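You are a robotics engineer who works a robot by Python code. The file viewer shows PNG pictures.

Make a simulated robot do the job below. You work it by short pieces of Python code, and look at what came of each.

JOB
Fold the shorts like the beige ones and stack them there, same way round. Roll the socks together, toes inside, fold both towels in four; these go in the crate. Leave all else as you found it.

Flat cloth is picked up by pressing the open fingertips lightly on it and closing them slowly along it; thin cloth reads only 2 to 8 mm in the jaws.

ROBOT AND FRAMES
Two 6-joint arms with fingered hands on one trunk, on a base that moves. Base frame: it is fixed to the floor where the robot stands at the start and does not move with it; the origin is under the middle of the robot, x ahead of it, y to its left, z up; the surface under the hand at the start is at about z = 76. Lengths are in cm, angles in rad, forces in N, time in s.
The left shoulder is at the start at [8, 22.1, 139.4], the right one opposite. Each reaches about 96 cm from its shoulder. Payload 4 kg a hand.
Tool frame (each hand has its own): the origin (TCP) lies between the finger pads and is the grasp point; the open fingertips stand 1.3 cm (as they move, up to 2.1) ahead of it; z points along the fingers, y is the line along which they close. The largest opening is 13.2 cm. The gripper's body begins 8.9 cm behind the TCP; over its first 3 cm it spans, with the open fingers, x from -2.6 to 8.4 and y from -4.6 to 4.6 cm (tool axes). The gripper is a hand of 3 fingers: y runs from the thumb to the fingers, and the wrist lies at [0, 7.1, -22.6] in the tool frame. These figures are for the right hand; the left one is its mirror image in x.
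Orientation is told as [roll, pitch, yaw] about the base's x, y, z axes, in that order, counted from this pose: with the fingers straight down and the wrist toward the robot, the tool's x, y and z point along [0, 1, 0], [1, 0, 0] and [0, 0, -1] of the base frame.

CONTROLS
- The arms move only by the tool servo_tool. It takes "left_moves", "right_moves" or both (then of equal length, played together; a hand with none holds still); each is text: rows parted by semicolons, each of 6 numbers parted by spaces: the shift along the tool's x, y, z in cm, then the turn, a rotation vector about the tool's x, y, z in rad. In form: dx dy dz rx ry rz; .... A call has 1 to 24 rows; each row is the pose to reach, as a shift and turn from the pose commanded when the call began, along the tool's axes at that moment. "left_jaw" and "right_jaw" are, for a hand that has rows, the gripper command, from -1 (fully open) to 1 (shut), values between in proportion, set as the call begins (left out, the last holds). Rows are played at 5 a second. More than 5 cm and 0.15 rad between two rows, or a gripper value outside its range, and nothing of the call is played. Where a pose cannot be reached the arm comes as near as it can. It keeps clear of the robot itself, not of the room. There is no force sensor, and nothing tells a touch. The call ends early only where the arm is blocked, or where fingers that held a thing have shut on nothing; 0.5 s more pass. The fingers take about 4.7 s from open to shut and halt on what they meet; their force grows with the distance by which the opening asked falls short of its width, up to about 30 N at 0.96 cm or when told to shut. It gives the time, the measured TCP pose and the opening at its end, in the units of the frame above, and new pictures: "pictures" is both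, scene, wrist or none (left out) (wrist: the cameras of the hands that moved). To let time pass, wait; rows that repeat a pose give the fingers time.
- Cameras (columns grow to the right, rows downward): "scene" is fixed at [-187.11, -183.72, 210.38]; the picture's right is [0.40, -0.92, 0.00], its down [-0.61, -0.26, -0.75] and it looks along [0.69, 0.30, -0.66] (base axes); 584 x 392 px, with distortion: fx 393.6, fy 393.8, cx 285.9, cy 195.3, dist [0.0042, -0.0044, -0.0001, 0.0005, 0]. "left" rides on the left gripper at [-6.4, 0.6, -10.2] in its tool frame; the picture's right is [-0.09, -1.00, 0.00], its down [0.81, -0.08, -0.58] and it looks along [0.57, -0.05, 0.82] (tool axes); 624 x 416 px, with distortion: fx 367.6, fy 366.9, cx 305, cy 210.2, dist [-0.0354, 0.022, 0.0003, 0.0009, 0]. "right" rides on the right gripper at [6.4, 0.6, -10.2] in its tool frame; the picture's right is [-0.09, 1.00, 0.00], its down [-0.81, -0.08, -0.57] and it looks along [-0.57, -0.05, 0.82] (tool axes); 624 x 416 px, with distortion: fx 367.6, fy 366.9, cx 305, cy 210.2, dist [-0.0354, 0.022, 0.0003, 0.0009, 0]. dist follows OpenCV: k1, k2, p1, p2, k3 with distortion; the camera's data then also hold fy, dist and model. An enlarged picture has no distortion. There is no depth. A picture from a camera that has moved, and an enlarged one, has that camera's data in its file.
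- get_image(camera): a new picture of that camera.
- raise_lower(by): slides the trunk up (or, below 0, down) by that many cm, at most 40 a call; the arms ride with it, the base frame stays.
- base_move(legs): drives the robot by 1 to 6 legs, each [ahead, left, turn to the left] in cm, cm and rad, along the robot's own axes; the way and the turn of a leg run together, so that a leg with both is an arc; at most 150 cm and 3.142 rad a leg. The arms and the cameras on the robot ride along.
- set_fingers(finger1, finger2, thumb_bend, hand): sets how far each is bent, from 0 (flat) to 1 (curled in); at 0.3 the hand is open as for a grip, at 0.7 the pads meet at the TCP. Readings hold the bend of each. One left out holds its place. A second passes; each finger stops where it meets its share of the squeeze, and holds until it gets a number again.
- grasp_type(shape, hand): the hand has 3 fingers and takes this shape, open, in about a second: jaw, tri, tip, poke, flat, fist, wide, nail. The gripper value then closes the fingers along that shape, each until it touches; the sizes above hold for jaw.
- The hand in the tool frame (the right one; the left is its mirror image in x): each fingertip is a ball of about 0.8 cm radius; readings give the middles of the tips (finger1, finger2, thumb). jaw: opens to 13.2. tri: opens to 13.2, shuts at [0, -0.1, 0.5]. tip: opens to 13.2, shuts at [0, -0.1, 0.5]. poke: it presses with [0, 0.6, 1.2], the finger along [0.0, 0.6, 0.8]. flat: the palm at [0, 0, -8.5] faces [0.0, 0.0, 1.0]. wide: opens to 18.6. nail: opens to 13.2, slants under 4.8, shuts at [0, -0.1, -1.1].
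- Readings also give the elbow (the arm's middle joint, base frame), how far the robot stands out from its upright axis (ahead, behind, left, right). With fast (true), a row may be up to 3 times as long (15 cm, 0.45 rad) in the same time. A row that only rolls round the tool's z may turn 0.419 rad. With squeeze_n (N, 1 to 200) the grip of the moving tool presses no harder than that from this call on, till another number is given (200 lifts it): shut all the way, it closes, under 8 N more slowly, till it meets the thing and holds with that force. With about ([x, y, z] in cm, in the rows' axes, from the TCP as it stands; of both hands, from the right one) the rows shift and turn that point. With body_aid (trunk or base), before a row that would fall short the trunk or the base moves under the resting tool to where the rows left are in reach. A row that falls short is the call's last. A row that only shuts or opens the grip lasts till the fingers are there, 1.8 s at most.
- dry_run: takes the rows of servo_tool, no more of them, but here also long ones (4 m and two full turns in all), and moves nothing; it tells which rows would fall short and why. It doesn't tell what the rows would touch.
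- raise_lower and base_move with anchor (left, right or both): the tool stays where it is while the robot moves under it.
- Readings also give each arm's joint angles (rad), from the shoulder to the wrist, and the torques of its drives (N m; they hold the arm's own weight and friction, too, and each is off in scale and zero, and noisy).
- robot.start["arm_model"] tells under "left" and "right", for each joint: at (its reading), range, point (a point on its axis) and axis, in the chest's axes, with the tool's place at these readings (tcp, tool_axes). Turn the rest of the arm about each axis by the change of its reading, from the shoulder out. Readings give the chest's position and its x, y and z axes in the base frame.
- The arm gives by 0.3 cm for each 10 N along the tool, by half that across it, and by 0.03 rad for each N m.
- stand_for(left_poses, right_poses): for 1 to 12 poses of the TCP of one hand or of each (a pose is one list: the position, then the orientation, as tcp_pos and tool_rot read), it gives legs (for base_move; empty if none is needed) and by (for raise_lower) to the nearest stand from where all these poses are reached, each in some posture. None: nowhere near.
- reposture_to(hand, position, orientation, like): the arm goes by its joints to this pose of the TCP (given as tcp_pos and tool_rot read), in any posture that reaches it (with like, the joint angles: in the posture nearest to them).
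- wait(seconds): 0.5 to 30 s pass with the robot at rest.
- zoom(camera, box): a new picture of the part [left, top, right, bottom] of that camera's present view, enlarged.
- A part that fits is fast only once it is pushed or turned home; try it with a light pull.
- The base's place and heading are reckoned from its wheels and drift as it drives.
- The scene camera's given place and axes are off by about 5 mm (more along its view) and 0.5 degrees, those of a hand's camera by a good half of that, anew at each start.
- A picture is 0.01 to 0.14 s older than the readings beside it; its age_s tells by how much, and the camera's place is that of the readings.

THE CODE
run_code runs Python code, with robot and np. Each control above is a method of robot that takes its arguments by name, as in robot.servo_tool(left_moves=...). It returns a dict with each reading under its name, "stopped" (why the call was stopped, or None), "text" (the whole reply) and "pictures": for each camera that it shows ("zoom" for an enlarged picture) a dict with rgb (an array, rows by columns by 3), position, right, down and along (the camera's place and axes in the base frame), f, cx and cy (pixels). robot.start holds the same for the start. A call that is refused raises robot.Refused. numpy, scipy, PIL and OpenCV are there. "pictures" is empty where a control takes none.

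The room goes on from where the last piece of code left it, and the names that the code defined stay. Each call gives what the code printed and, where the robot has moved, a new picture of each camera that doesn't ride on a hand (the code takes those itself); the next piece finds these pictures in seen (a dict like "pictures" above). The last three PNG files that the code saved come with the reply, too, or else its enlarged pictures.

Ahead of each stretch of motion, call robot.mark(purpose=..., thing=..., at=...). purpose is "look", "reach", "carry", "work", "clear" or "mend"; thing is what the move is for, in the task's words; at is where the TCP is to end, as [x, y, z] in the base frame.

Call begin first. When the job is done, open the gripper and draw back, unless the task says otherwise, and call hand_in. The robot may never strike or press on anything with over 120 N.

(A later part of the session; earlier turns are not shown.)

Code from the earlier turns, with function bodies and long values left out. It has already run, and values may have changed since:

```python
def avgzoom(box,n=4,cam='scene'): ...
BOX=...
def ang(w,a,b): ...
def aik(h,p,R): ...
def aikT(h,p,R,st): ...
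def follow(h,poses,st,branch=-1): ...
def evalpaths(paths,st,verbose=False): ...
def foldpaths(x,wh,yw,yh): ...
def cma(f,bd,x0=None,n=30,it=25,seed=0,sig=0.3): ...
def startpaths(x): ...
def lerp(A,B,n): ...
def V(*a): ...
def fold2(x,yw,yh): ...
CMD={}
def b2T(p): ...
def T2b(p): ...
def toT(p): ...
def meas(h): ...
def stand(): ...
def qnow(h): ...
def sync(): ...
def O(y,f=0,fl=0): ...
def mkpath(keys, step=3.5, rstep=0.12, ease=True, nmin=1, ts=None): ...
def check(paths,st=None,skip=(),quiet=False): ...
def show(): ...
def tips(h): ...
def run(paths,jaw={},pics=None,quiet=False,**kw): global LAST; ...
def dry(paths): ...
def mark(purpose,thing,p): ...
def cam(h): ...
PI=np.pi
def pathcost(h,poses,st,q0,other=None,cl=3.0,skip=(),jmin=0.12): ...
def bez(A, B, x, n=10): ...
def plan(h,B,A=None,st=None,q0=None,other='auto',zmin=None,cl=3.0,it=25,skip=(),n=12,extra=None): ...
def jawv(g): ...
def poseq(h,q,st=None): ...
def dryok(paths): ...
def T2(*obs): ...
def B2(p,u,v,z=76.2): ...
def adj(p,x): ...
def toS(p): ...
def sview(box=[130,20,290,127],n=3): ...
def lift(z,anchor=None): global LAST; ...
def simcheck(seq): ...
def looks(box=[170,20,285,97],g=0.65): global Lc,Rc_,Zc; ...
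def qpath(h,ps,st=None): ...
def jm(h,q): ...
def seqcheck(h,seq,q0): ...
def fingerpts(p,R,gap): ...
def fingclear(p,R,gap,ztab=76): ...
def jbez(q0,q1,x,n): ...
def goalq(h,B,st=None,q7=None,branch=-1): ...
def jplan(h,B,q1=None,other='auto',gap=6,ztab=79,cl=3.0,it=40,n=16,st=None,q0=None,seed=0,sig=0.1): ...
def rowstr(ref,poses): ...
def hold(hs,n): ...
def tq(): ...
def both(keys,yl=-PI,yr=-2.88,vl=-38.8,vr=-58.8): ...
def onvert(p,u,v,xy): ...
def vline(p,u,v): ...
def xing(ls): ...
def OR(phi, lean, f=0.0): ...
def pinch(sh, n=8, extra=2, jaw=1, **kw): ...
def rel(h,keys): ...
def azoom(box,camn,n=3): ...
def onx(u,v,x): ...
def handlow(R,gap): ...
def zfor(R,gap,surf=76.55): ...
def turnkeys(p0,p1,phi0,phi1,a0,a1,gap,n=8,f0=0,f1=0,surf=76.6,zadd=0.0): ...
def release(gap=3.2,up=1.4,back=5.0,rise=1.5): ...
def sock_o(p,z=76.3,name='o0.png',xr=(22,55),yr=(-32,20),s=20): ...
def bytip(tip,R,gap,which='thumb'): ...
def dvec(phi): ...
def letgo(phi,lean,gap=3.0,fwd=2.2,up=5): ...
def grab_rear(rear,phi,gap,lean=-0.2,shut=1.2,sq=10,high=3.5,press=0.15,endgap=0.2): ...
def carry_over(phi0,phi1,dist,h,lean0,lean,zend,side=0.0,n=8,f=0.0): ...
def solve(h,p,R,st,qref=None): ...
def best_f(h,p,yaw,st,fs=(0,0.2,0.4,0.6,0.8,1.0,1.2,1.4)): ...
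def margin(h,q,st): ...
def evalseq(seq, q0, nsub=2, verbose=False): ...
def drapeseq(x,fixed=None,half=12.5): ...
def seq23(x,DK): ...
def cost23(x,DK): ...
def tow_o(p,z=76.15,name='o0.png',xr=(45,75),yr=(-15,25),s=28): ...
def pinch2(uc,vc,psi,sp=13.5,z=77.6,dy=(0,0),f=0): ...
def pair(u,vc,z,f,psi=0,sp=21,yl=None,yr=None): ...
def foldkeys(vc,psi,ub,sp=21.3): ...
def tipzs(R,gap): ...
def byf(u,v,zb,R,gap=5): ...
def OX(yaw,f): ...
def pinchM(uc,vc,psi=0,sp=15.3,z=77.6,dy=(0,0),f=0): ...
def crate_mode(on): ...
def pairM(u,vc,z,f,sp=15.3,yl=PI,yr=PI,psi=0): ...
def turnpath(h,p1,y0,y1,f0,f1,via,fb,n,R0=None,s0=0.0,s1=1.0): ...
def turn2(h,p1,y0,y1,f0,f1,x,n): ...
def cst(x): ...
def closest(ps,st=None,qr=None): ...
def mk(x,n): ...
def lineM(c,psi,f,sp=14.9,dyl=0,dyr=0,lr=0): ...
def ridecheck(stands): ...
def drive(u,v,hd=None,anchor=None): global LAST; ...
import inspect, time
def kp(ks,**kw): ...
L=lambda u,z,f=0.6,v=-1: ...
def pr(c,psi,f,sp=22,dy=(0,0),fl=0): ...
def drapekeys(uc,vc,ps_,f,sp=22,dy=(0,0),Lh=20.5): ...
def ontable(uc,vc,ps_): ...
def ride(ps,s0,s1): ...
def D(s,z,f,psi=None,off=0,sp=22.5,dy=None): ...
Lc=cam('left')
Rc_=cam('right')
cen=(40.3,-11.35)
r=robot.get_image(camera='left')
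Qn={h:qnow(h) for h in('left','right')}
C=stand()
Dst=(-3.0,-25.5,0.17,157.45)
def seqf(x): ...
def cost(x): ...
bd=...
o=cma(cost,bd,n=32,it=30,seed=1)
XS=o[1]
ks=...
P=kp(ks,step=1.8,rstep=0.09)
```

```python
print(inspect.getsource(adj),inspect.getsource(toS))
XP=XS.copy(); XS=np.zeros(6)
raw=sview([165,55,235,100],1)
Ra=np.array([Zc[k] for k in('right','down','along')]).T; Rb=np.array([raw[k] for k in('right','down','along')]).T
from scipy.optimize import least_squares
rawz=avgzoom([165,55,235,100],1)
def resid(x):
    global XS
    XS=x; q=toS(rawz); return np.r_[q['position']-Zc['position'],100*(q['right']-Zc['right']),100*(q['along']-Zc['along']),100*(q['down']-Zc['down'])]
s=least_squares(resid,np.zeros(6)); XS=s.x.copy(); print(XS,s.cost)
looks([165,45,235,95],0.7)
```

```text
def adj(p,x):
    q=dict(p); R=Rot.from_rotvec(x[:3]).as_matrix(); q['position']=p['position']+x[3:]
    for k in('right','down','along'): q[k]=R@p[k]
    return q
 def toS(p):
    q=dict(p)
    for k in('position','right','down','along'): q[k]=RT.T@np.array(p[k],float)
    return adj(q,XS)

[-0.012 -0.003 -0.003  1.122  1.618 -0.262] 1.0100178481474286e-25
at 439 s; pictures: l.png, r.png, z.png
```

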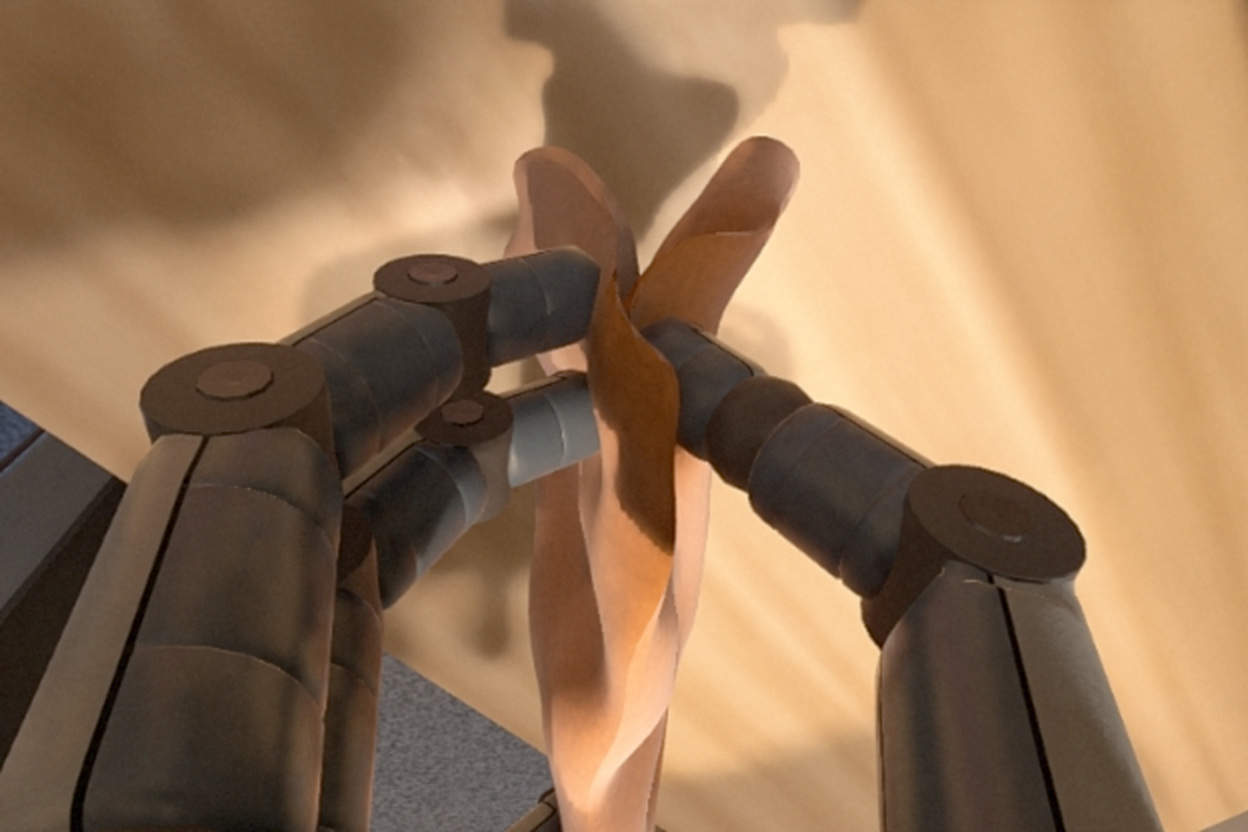

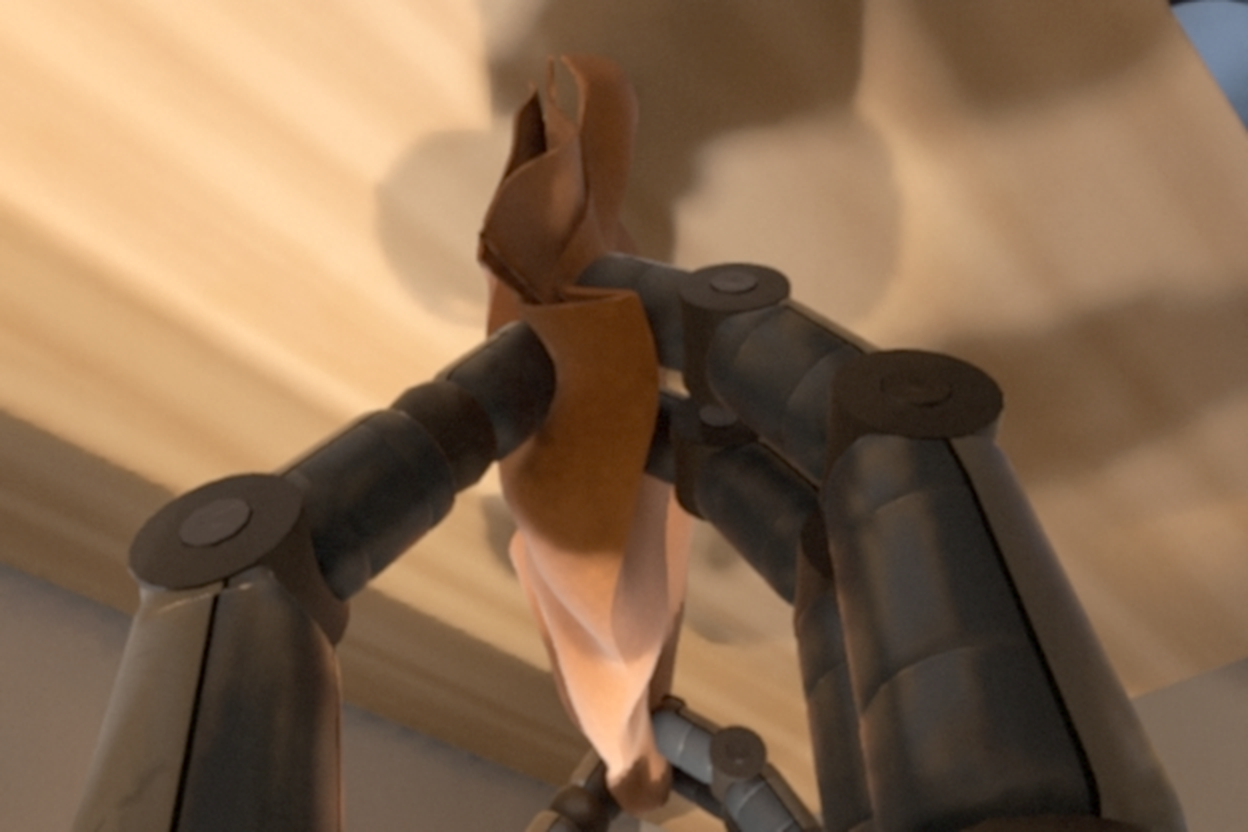

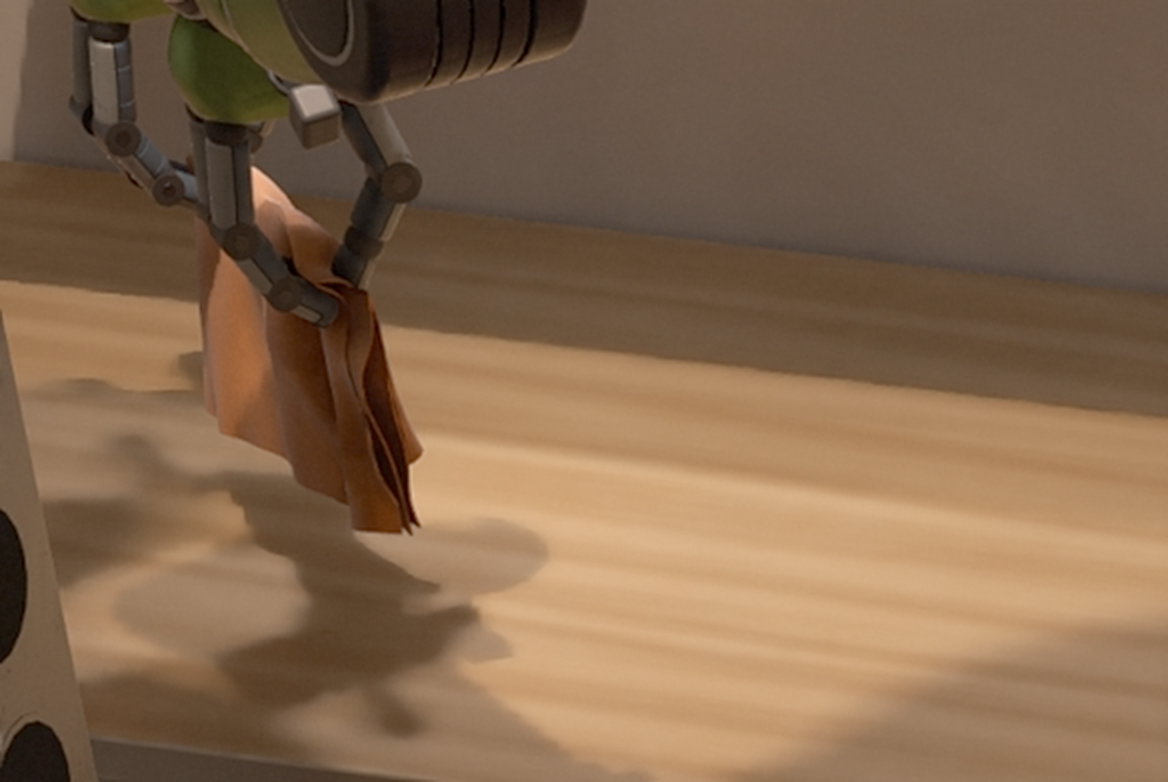

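```python
C=stand(); Dst=(-3.0,-26.5,0.18,157.45)
ridecheck([tuple(np.array(C)+(np.array(Dst)-np.array(C))*t) for t in(0.1,0.25,0.5,0.75,1)])
mark('carry','orange towel',V(62,6.5,132.5)); drive(*Dst[:3])
ks=[lineM((38,-15,103),1.2,0.35,14.8,dyl=-0.04,lr=0.02),lineM((41.5,-7,114),1.45,0.52,14.8,dyl=-0.08),lineM((44,-2.5,125),PI/2-0.03,0.55,14.8,dyl=-0.12),lineM((50.5,-0.5,132.8),PI/2,0.72,14.8,dyl=-0.12),lineM((61,0,132.8),PI/2,0.65,14.8,dyl=-0.12)]
P=kp(ks,step=3.2); check(P)
```

```text
[  1.5 -10.2   0.  157.4] [(3.9, ('shelf', 19)), (14.3, ('shelf', 18))]
[  0.8 -13.    0.1 157.4] [(4.6, ('shelf', 19)), (14.9, ('shelf', 18))]
[ -0.5 -17.5   0.1 157.4] [(5.9, ('shelf', 19)), (15.9, ('shelf', 18))]
[ -1.7 -22.    0.1 157.4] [(7.5, ('shelf', 19)), (17.1, ('shelf', 18))]
[ -3.  -26.5   0.2 157.4] [(9.2, ('shelf', 19)), (18.2, ('shelf', 18))]
left [ 38.39 -15.45  92.9 ] err [0. 0. 0.] [0. 0. 0.] gap 0.7 tipsZ [91.78 91.55 91.97]
right [ 29.83 -27.56  92.97] err [0. 0. 0.] [0. 0. 0.] gap 0.16 tipsZ [91.53 91.73 92.01]
stand [ -3.008 -27.503   0.18  157.45 ] t 440.8 stopped None
n 21 {'left': "jm 0.12@13 env (7.0, ('shelf', 21))@5 dq 0.10 qend [0.12, 0.36, 2.04, 0.41, -1.11, 2.79]", 'right': "jm 0.44@1 env (10.6, ('shelf', 21))@7 dq 0.09 qend [-0.71, 0.56, 1.7, -0.93, -1.23, -2.45]"} armarm 5.5@3
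at 441 s; pictures: scene
```

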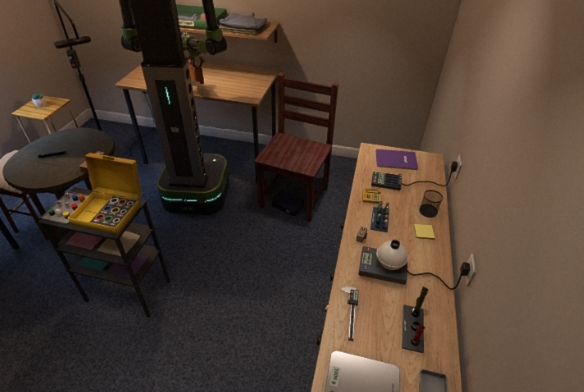

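```python
ks=[lineM((38,-15,103),1.2,0.35,14.8,dyl=-0.04,lr=0.02),lineM((41.5,-6,114),1.45,0.48,14.8,dyl=-0.08),lineM((44,-1,125.5),PI/2-0.03,0.45,14.8,dyl=-0.12),lineM((50.5,0,133),PI/2,0.62,14.8,dyl=-0.14),lineM((62,0,133),PI/2,0.62,14.8,dyl=-0.14),lineM((70,0,130),PI/2,0.62,14.8,dyl=-0.12)]
P=kp(ks,step=3.2); check(P)
if dryok(P):
    mark('carry','orange towel',P['left'][-1][0]); run(P)
looks([145,0,235,45],0.65); OR8=(Lc,Rc_)
```

```text
n 25 {'left': "jm 0.15@14 env (7.0, ('shelf', 21))@6 dq 0.12 qend [0.07, 0.52, 1.69, 0.39, -0.95, 2.75]", 'right': "jm 0.44@2 env (10.5, ('shelf', 21))@7 dq 0.09 qend [-0.58, 0.68, 1.39, -0.87, -1.06, -2.38]"} armarm 5.5@3
left [ 70.04   7.65 129.97] err [ 0.04  0.25 -0.03] [ 0.002 -0.006 -0.002] gap 0.7 tipsZ [128.42 128.4  129.5 ]
right [ 70.05  -7.19 130.08] err [0.05 0.21 0.08] [-0.002 -0.003 -0.003] gap 0.13 tipsZ [128.66 128.73 129.8 ]
stand [ -2.64  -27.012   0.18  157.45 ] t 449.4 stopped None
at 450 s; pictures: scene, l.png, r.png, z.png
```

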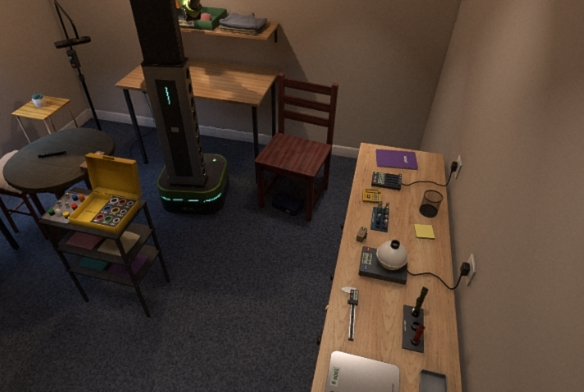

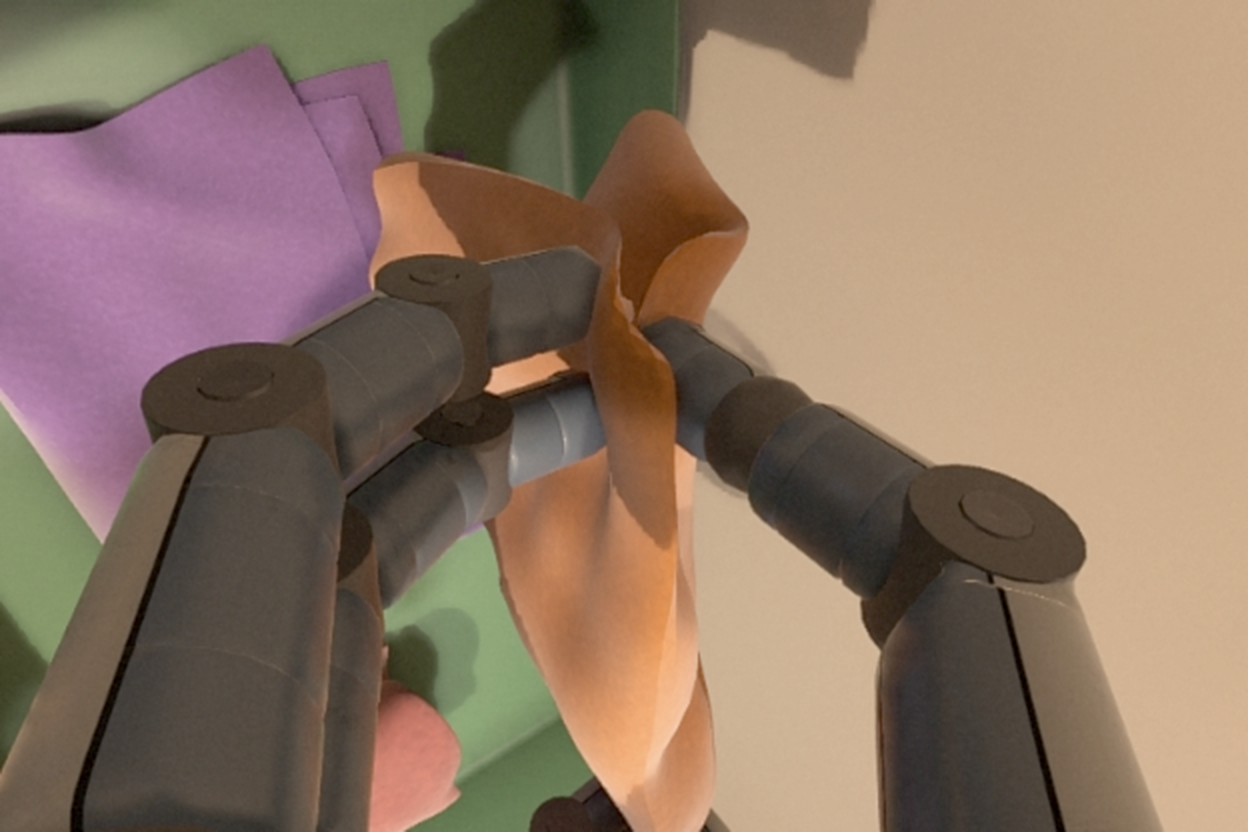

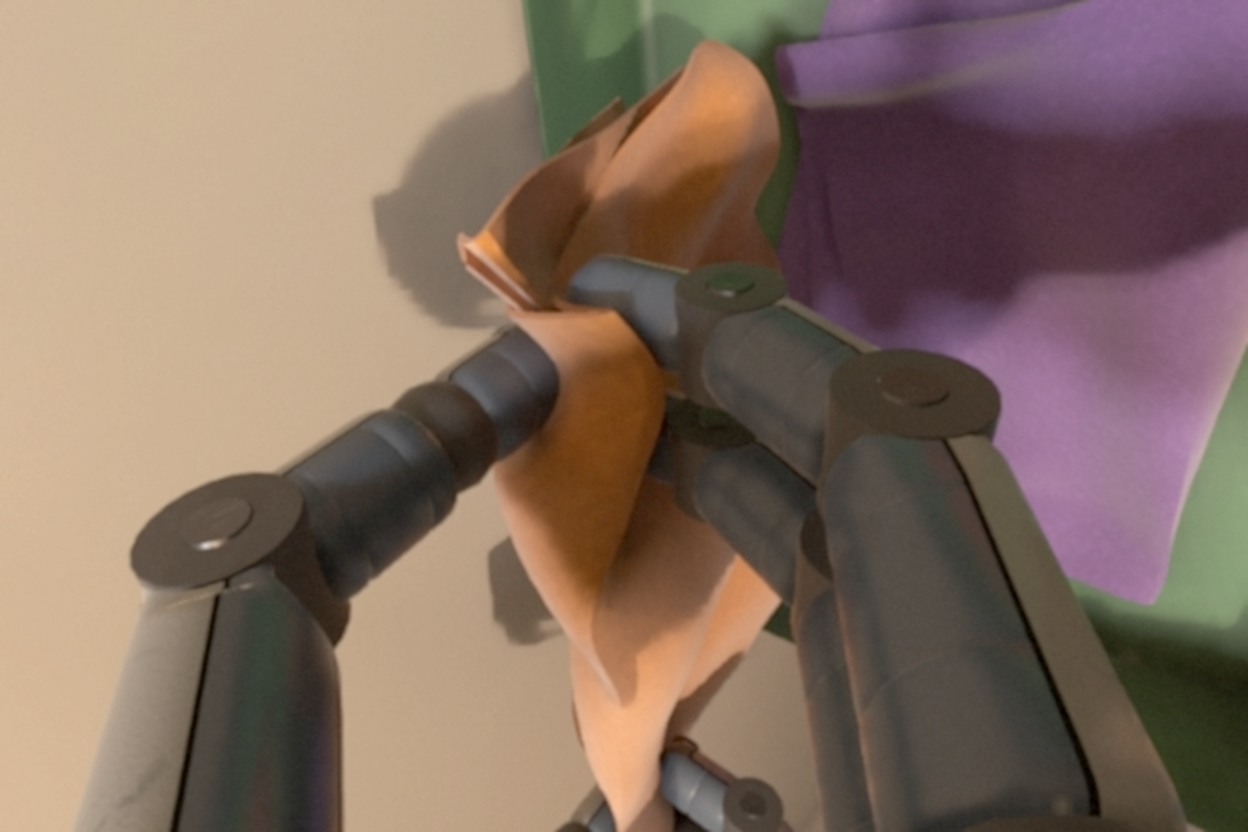

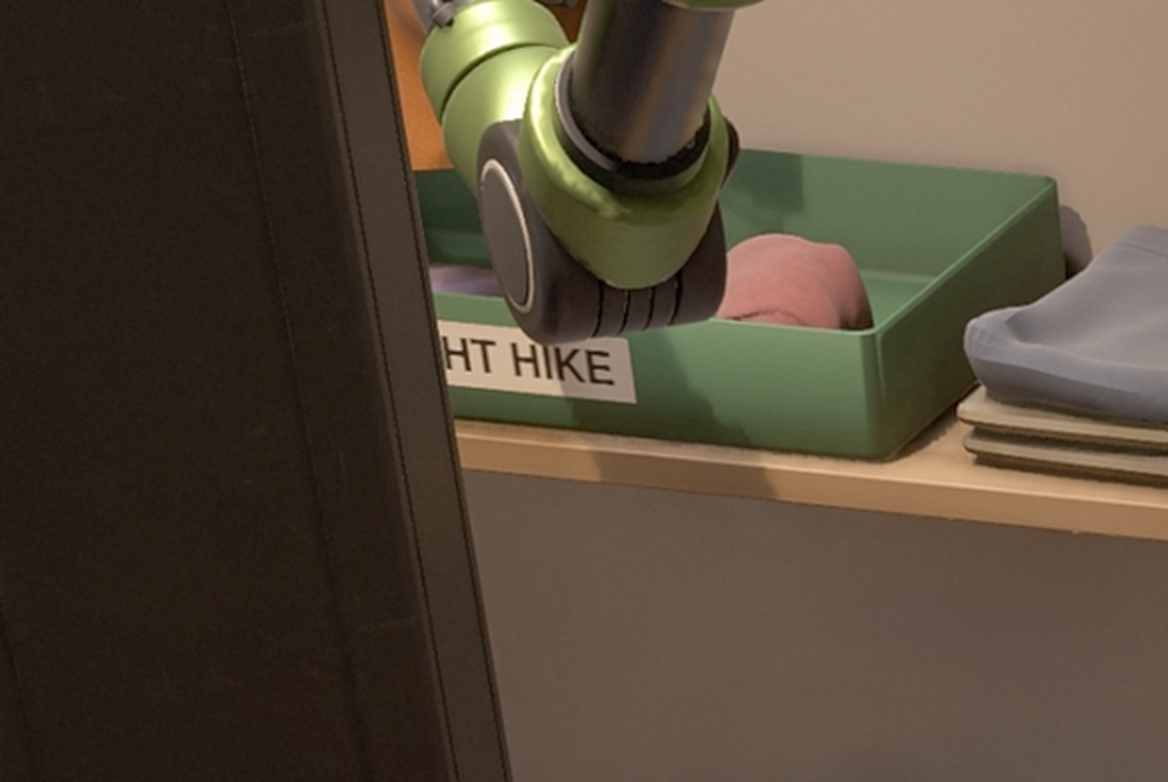

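```python
for n,(p,u,v,z) in {'pur top':(Lc,265,44,111.7),'pur bottom':(Lc,387,62,111.6),'pur 2nd':(Lc,357,97,111.9),'pur 3rd':(Lc,463,155,111.8),'backfloor':(Lc,565,120,111.6),'backrim':(Lc,678,50,117.4),'pur foldL':(Rc_,1152,602,112.3),'pur loop':(Rc_,778,50,114),'backfloorR':(Rc_,648,30,111.6),'backrimR':(Rc_,530,50,117.4),
  'near L':(Lc,378,170,118),'far L':(Lc,655,112,118.5),'near R':(Rc_,708,42,117.5),'near R belly':(Rc_,778,130,117.7),'far R':(Rc_,618,98,117.5)}.items(): print(n,np.round(B2(p,u,v,z),1))
print('near L tri',T2((Lc,378,170),(Rc_,780,600)))
```

```text
pur top [ 70.1  11.  111.7]
pur bottom [ 73.9  10.1 111.6]
pur 2nd [ 72.5   9.2 111.9]
pur 3rd [ 76.1   6.6 111.8]
backfloor [ 80.9   7.  111.6]
backrim [ 81.9  10.1 117.4]
pur foldL [ 59.5   9.5 112.3]
pur loop [ 74.6  -9.5 114. ]
backfloorR [ 81.1  -9.7 111.6]
backrimR [ 82.1 -10.  117.4]
near L [ 70.8   8.4 118. ]
far L [ 80.1   8.6 118.5]
near R [ 75.2 -10.3 117.5]
near R belly [ 72.9  -8.  117.7]
far R [ 78.5  -8.6 117.5]
near L tri (array([ 70.73,   8.78, 119.63]), [0.45, 0.45])
at 450 s; pictures: none, as the robot has not moved
```

```python
crate_mode(True); BOX['crF']=([53.2,-31.2,111],[54.7,14.5,117.5]); BOX['crB']=([80.8,-31.2,111],[82,14.5,117.5])
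L=lambda u,z,f=0.6,v=0.3: lineM((u,v,z),PI/2,f,14.8,dyl=-0.12)
ks=[L(71.3,126.8,0.63),L(73.2,124.8,0.66),L(70.8,123.0,0.68),L(67.3,121.3,0.68),L(65.2,119.3,0.65)]
P=kp(ks,step=1.6); check(P)
if dryok(P):
    mark('carry','orange towel',P['left'][-1][0]); run(P)
looks([145,0,235,45],0.65)
```

```text
n 12 {'left': "jm 0.26@0 env (4.1, ('crF', 20))@11 dq 0.06 qend [0.09, 0.26, 1.73, 0.52, -0.74, 2.58]", 'right': "jm 0.64@0 env (4.0, ('crF', 20))@11 dq 0.06 qend [-0.65, 0.48, 1.41, -1.05, -0.98, -2.13]"} armarm 5.6@4
left [ 65.26   7.91 119.28] err [ 0.06  0.21 -0.02] [-0.    -0.002  0.   ] gap 0.7 tipsZ [117.71 117.7  118.83]
right [ 65.24  -6.96 119.38] err [0.04 0.14 0.08] [-0.007 -0.001 -0.004] gap 0.13 tipsZ [117.96 118.03 119.13]
stand [ -2.724 -27.03    0.18  157.45 ] t 452.7 stopped None
at 453 s; pictures: scene, l.png, r.png, z.png
```

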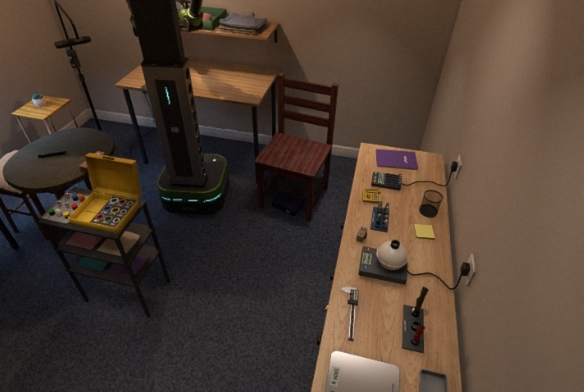

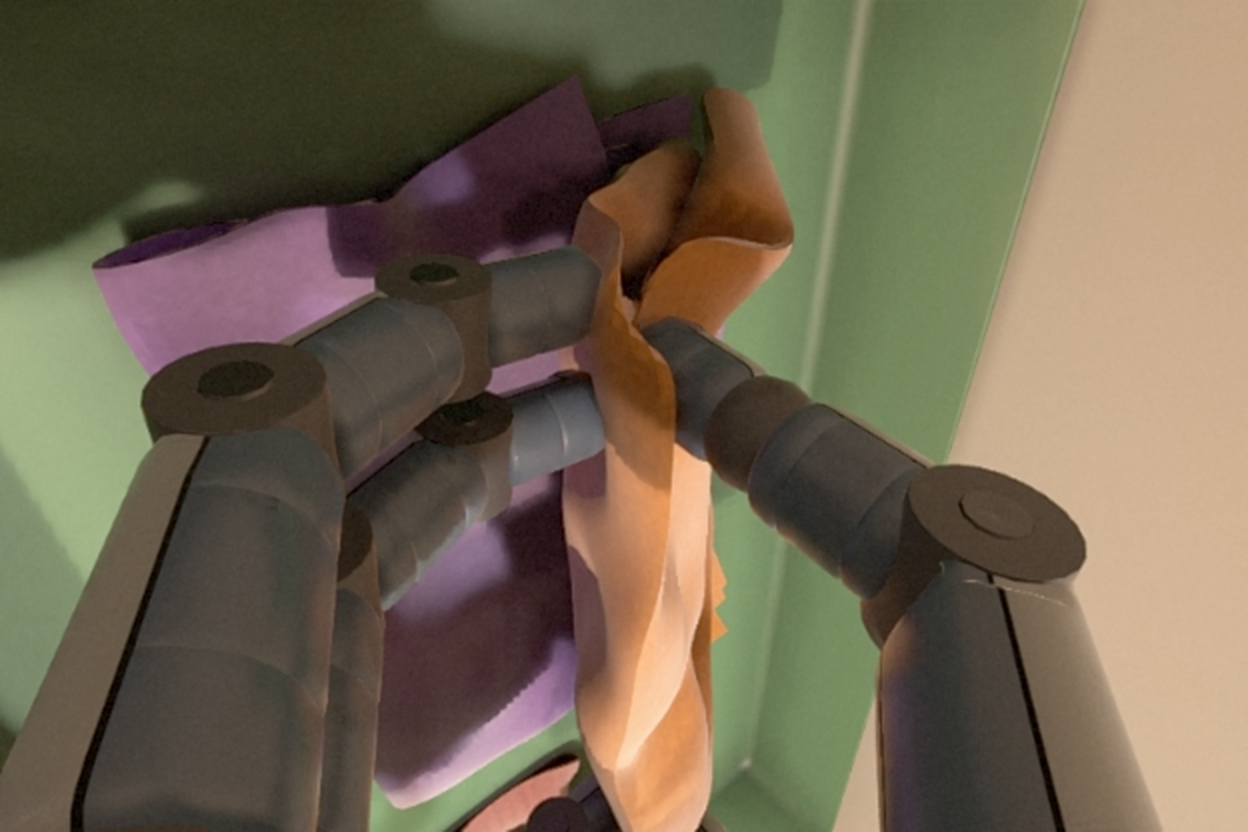

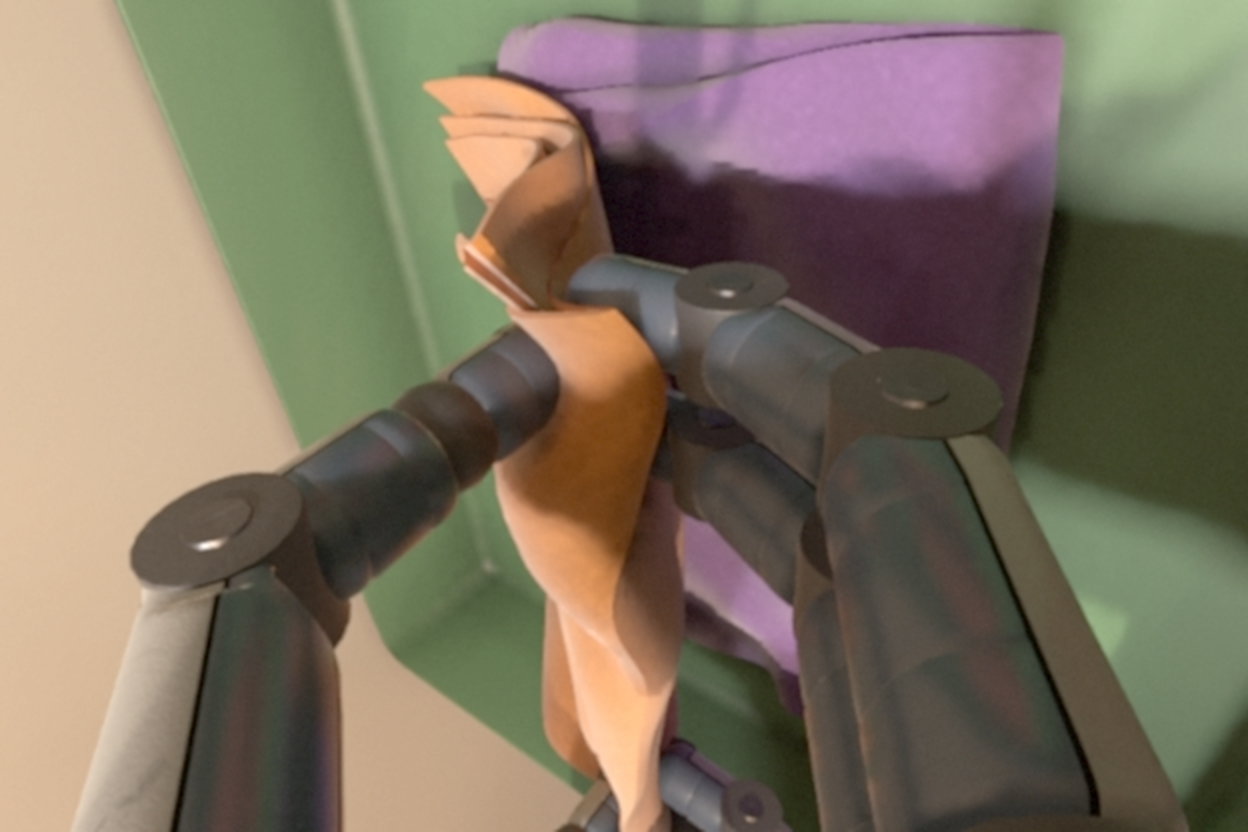

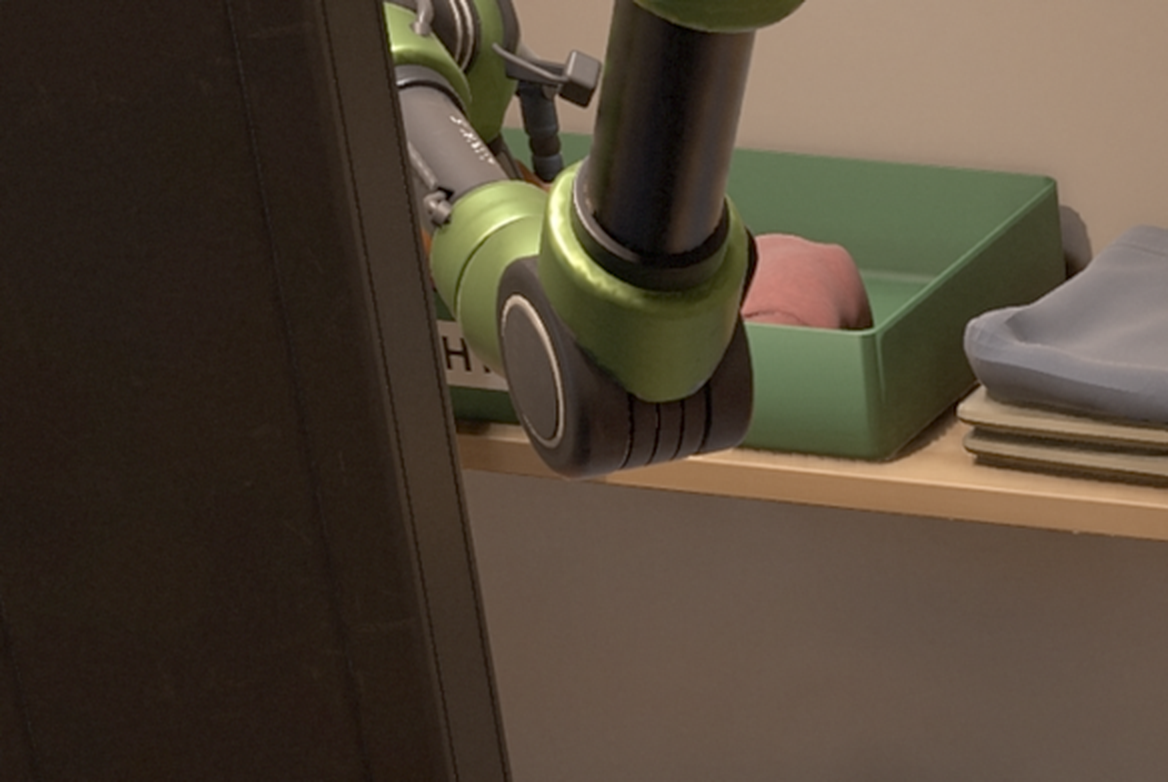

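```python
ks=[L(63.9,117.5,0.64),L(63.4,115.7,0.62)]
P=kp(ks,step=1.0,nmin=4); check(P)
if dryok(P):
    mark('carry','orange towel',P['left'][-1][0]); run(P)
looks([145,0,235,45],0.6)
```

```text
n 4 {'left': "jm 0.43@0 env (0.6, ('crF', 20))@3 dq 0.02 qend [0.1, 0.21, 1.71, 0.55, -0.71, 2.54]", 'right': "jm 0.88@0 env (0.6, ('crF', 20))@3 dq 0.02 qend [-0.67, 0.44, 1.38, -1.07, -0.98, -2.07]"} armarm 5.6@3
left [ 63.43   7.94 115.61] err [ 0.03  0.24 -0.09] [-0.003 -0.001  0.001] gap 0.7 tipsZ [114.05 114.05 115.14]
right [ 63.47  -6.93 115.73] err [0.07 0.17 0.03] [-0.002  0.002 -0.003] gap 0.13 tipsZ [114.31 114.38 115.44]
stand [ -2.715 -27.041   0.18  157.45 ] t 454.2 stopped None
at 454 s; pictures: scene, l.png, r.png, z.png
```

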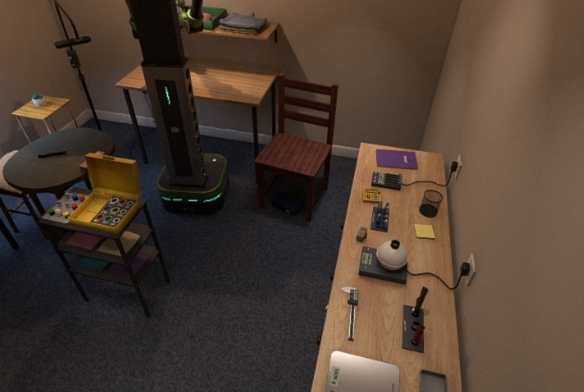

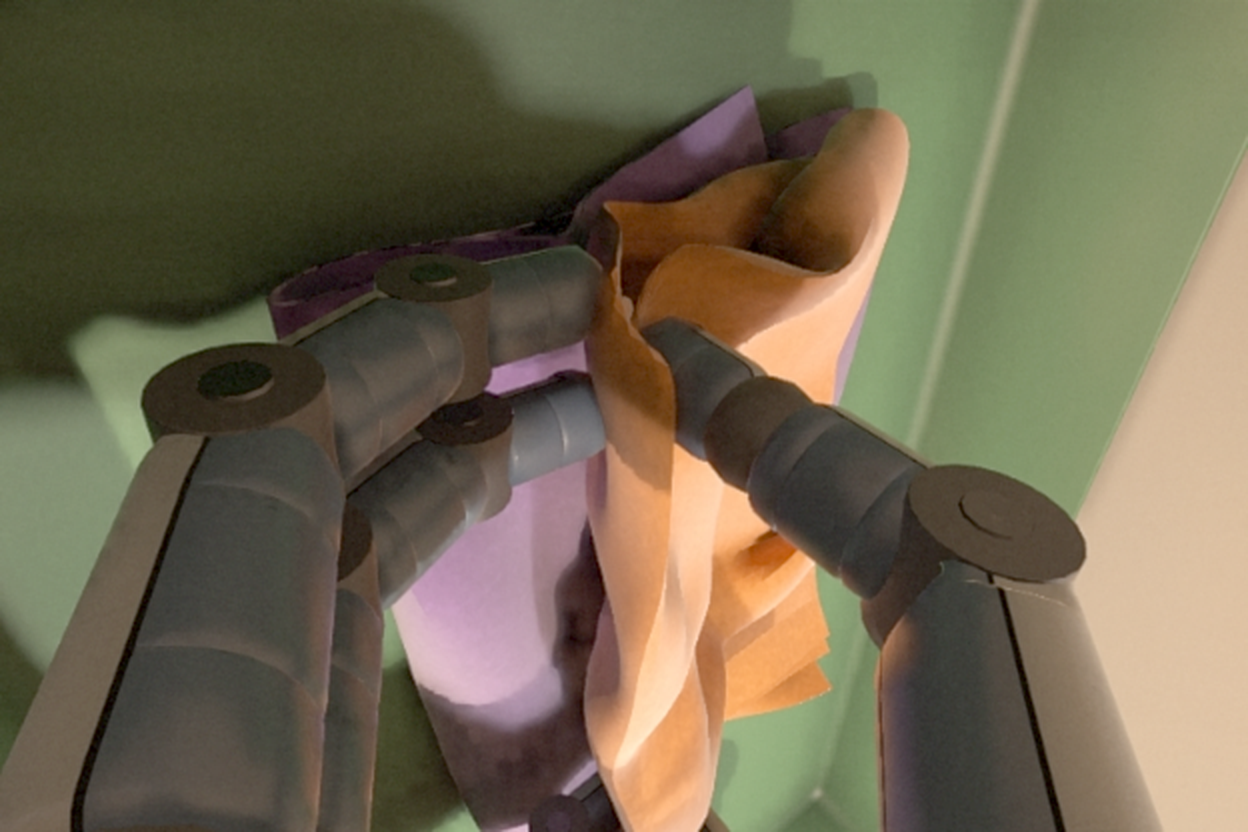

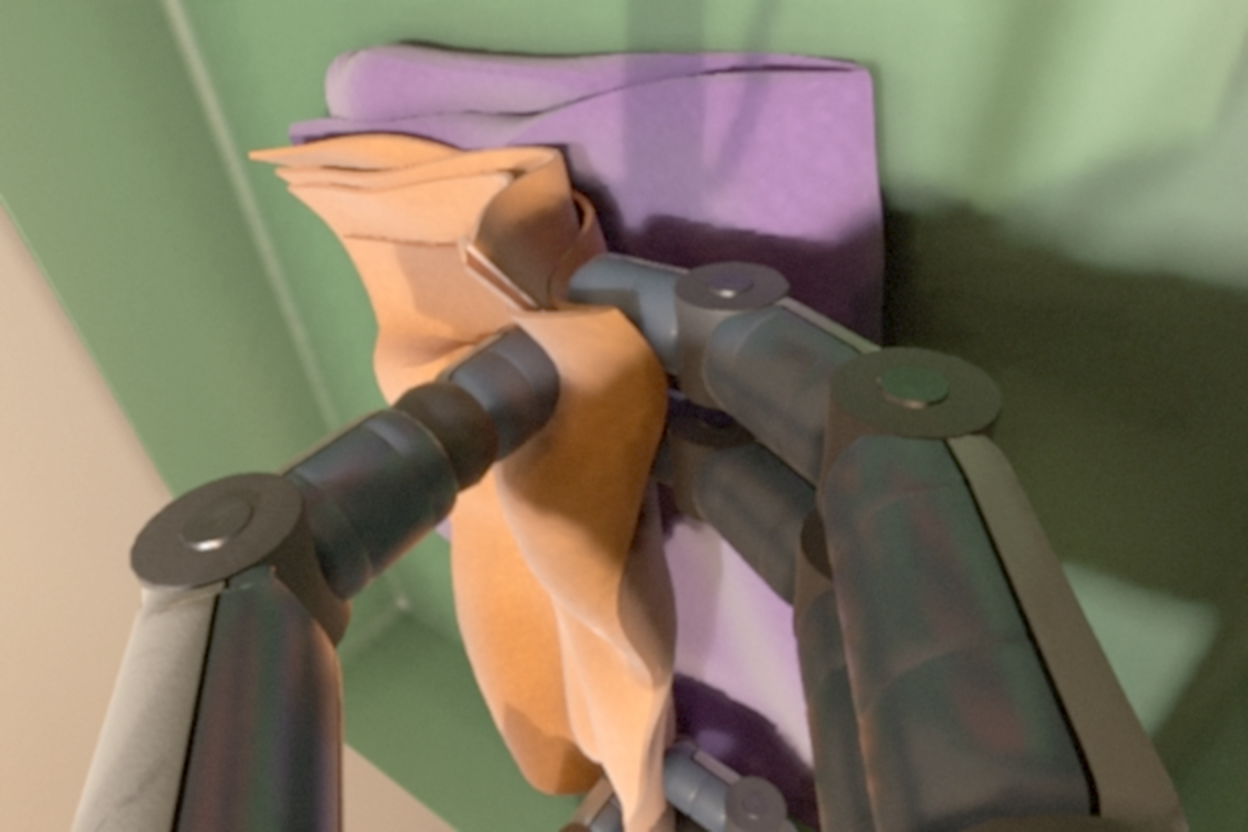

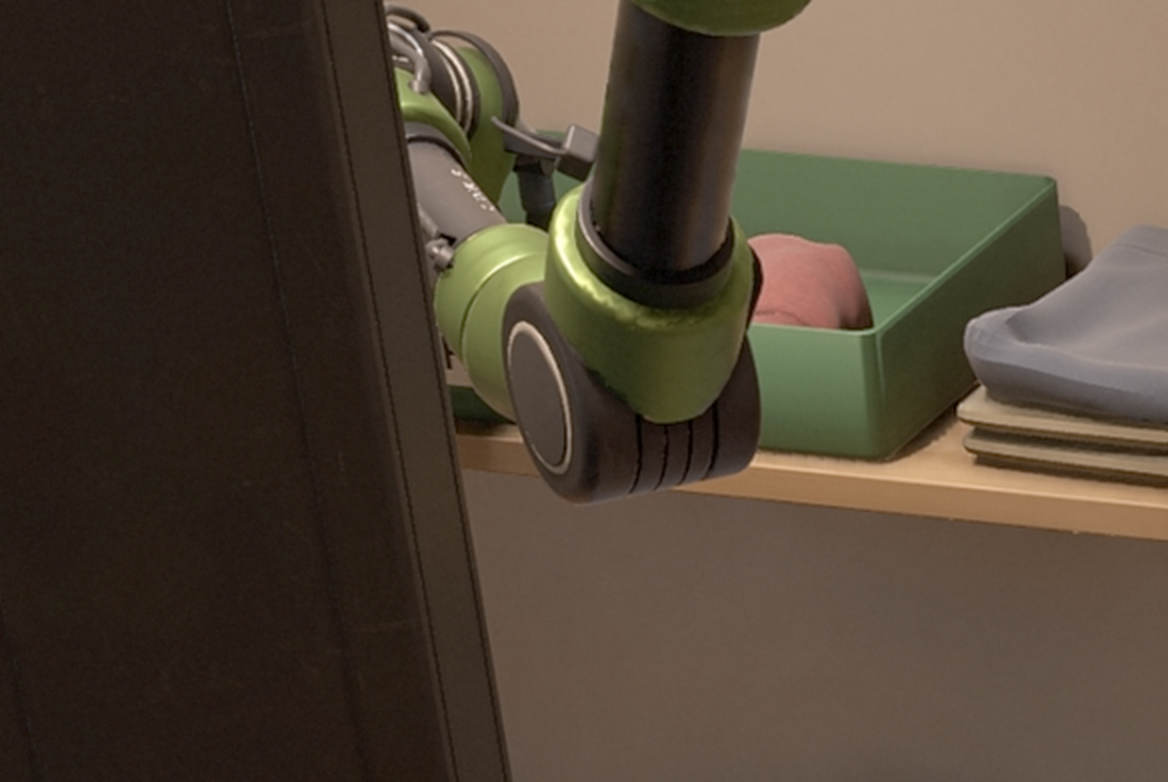

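```python
P=kp([L(63.5,116.0,0.56),L(63.2,116.5,0.5),L(62.3,117.6,0.47)],step=0.5,nmin=7); check(P)
ok=dryok(P)
if ok:
    mark('clear','orange towel',P['left'][-1][0]); run(P,jaw={'left':jawv(3.8),'right':jawv(3.8)},quiet=True)
    P=kp([L(61.0,120.3,0.47),L(60.8,124.5,0.5)],step=1.5,nmin=4); check(P)
    if dryok(P): run(P)
looks([145,0,235,45],0.6); OR9=(Lc,Rc_)
```

```text
n 7 {'left': "jm 0.31@6 env (1.1, ('crF', 20))@0 dq 0.06 qend [0.09, 0.28, 1.76, 0.41, -0.94, 2.69]", 'right': "jm 0.75@6 env (1.0, ('crF', 20))@0 dq 0.07 qend [-0.65, 0.49, 1.44, -0.86, -1.11, -2.26]"} armarm 5.6@0
n 5 {'left': "jm 0.25@4 env (2.8, ('crF', 20))@0 dq 0.04 qend [0.1, 0.31, 1.92, 0.39, -1.09, 2.76]", 'right': "jm 0.62@4 env (2.8, ('crF', 20))@0 dq 0.04 qend [-0.68, 0.51, 1.6, -0.85, -1.23, -2.38]"} armarm 5.6@0
left [ 60.82   7.92 124.44] err [ 0.02  0.22 -0.06] [-0.006 -0.     0.001] gap 3.85 tipsZ [121.95 121.87 124.57]
right [ 60.82  -6.87 124.54] err [0.02 0.23 0.04] [-0.002 -0.001 -0.001] gap 3.85 tipsZ [121.96 121.9  124.72]
stand [ -2.753 -27.025   0.18  157.45 ] t 457.7 stopped None
at 458 s; pictures: scene, l.png, r.png, z.png
```

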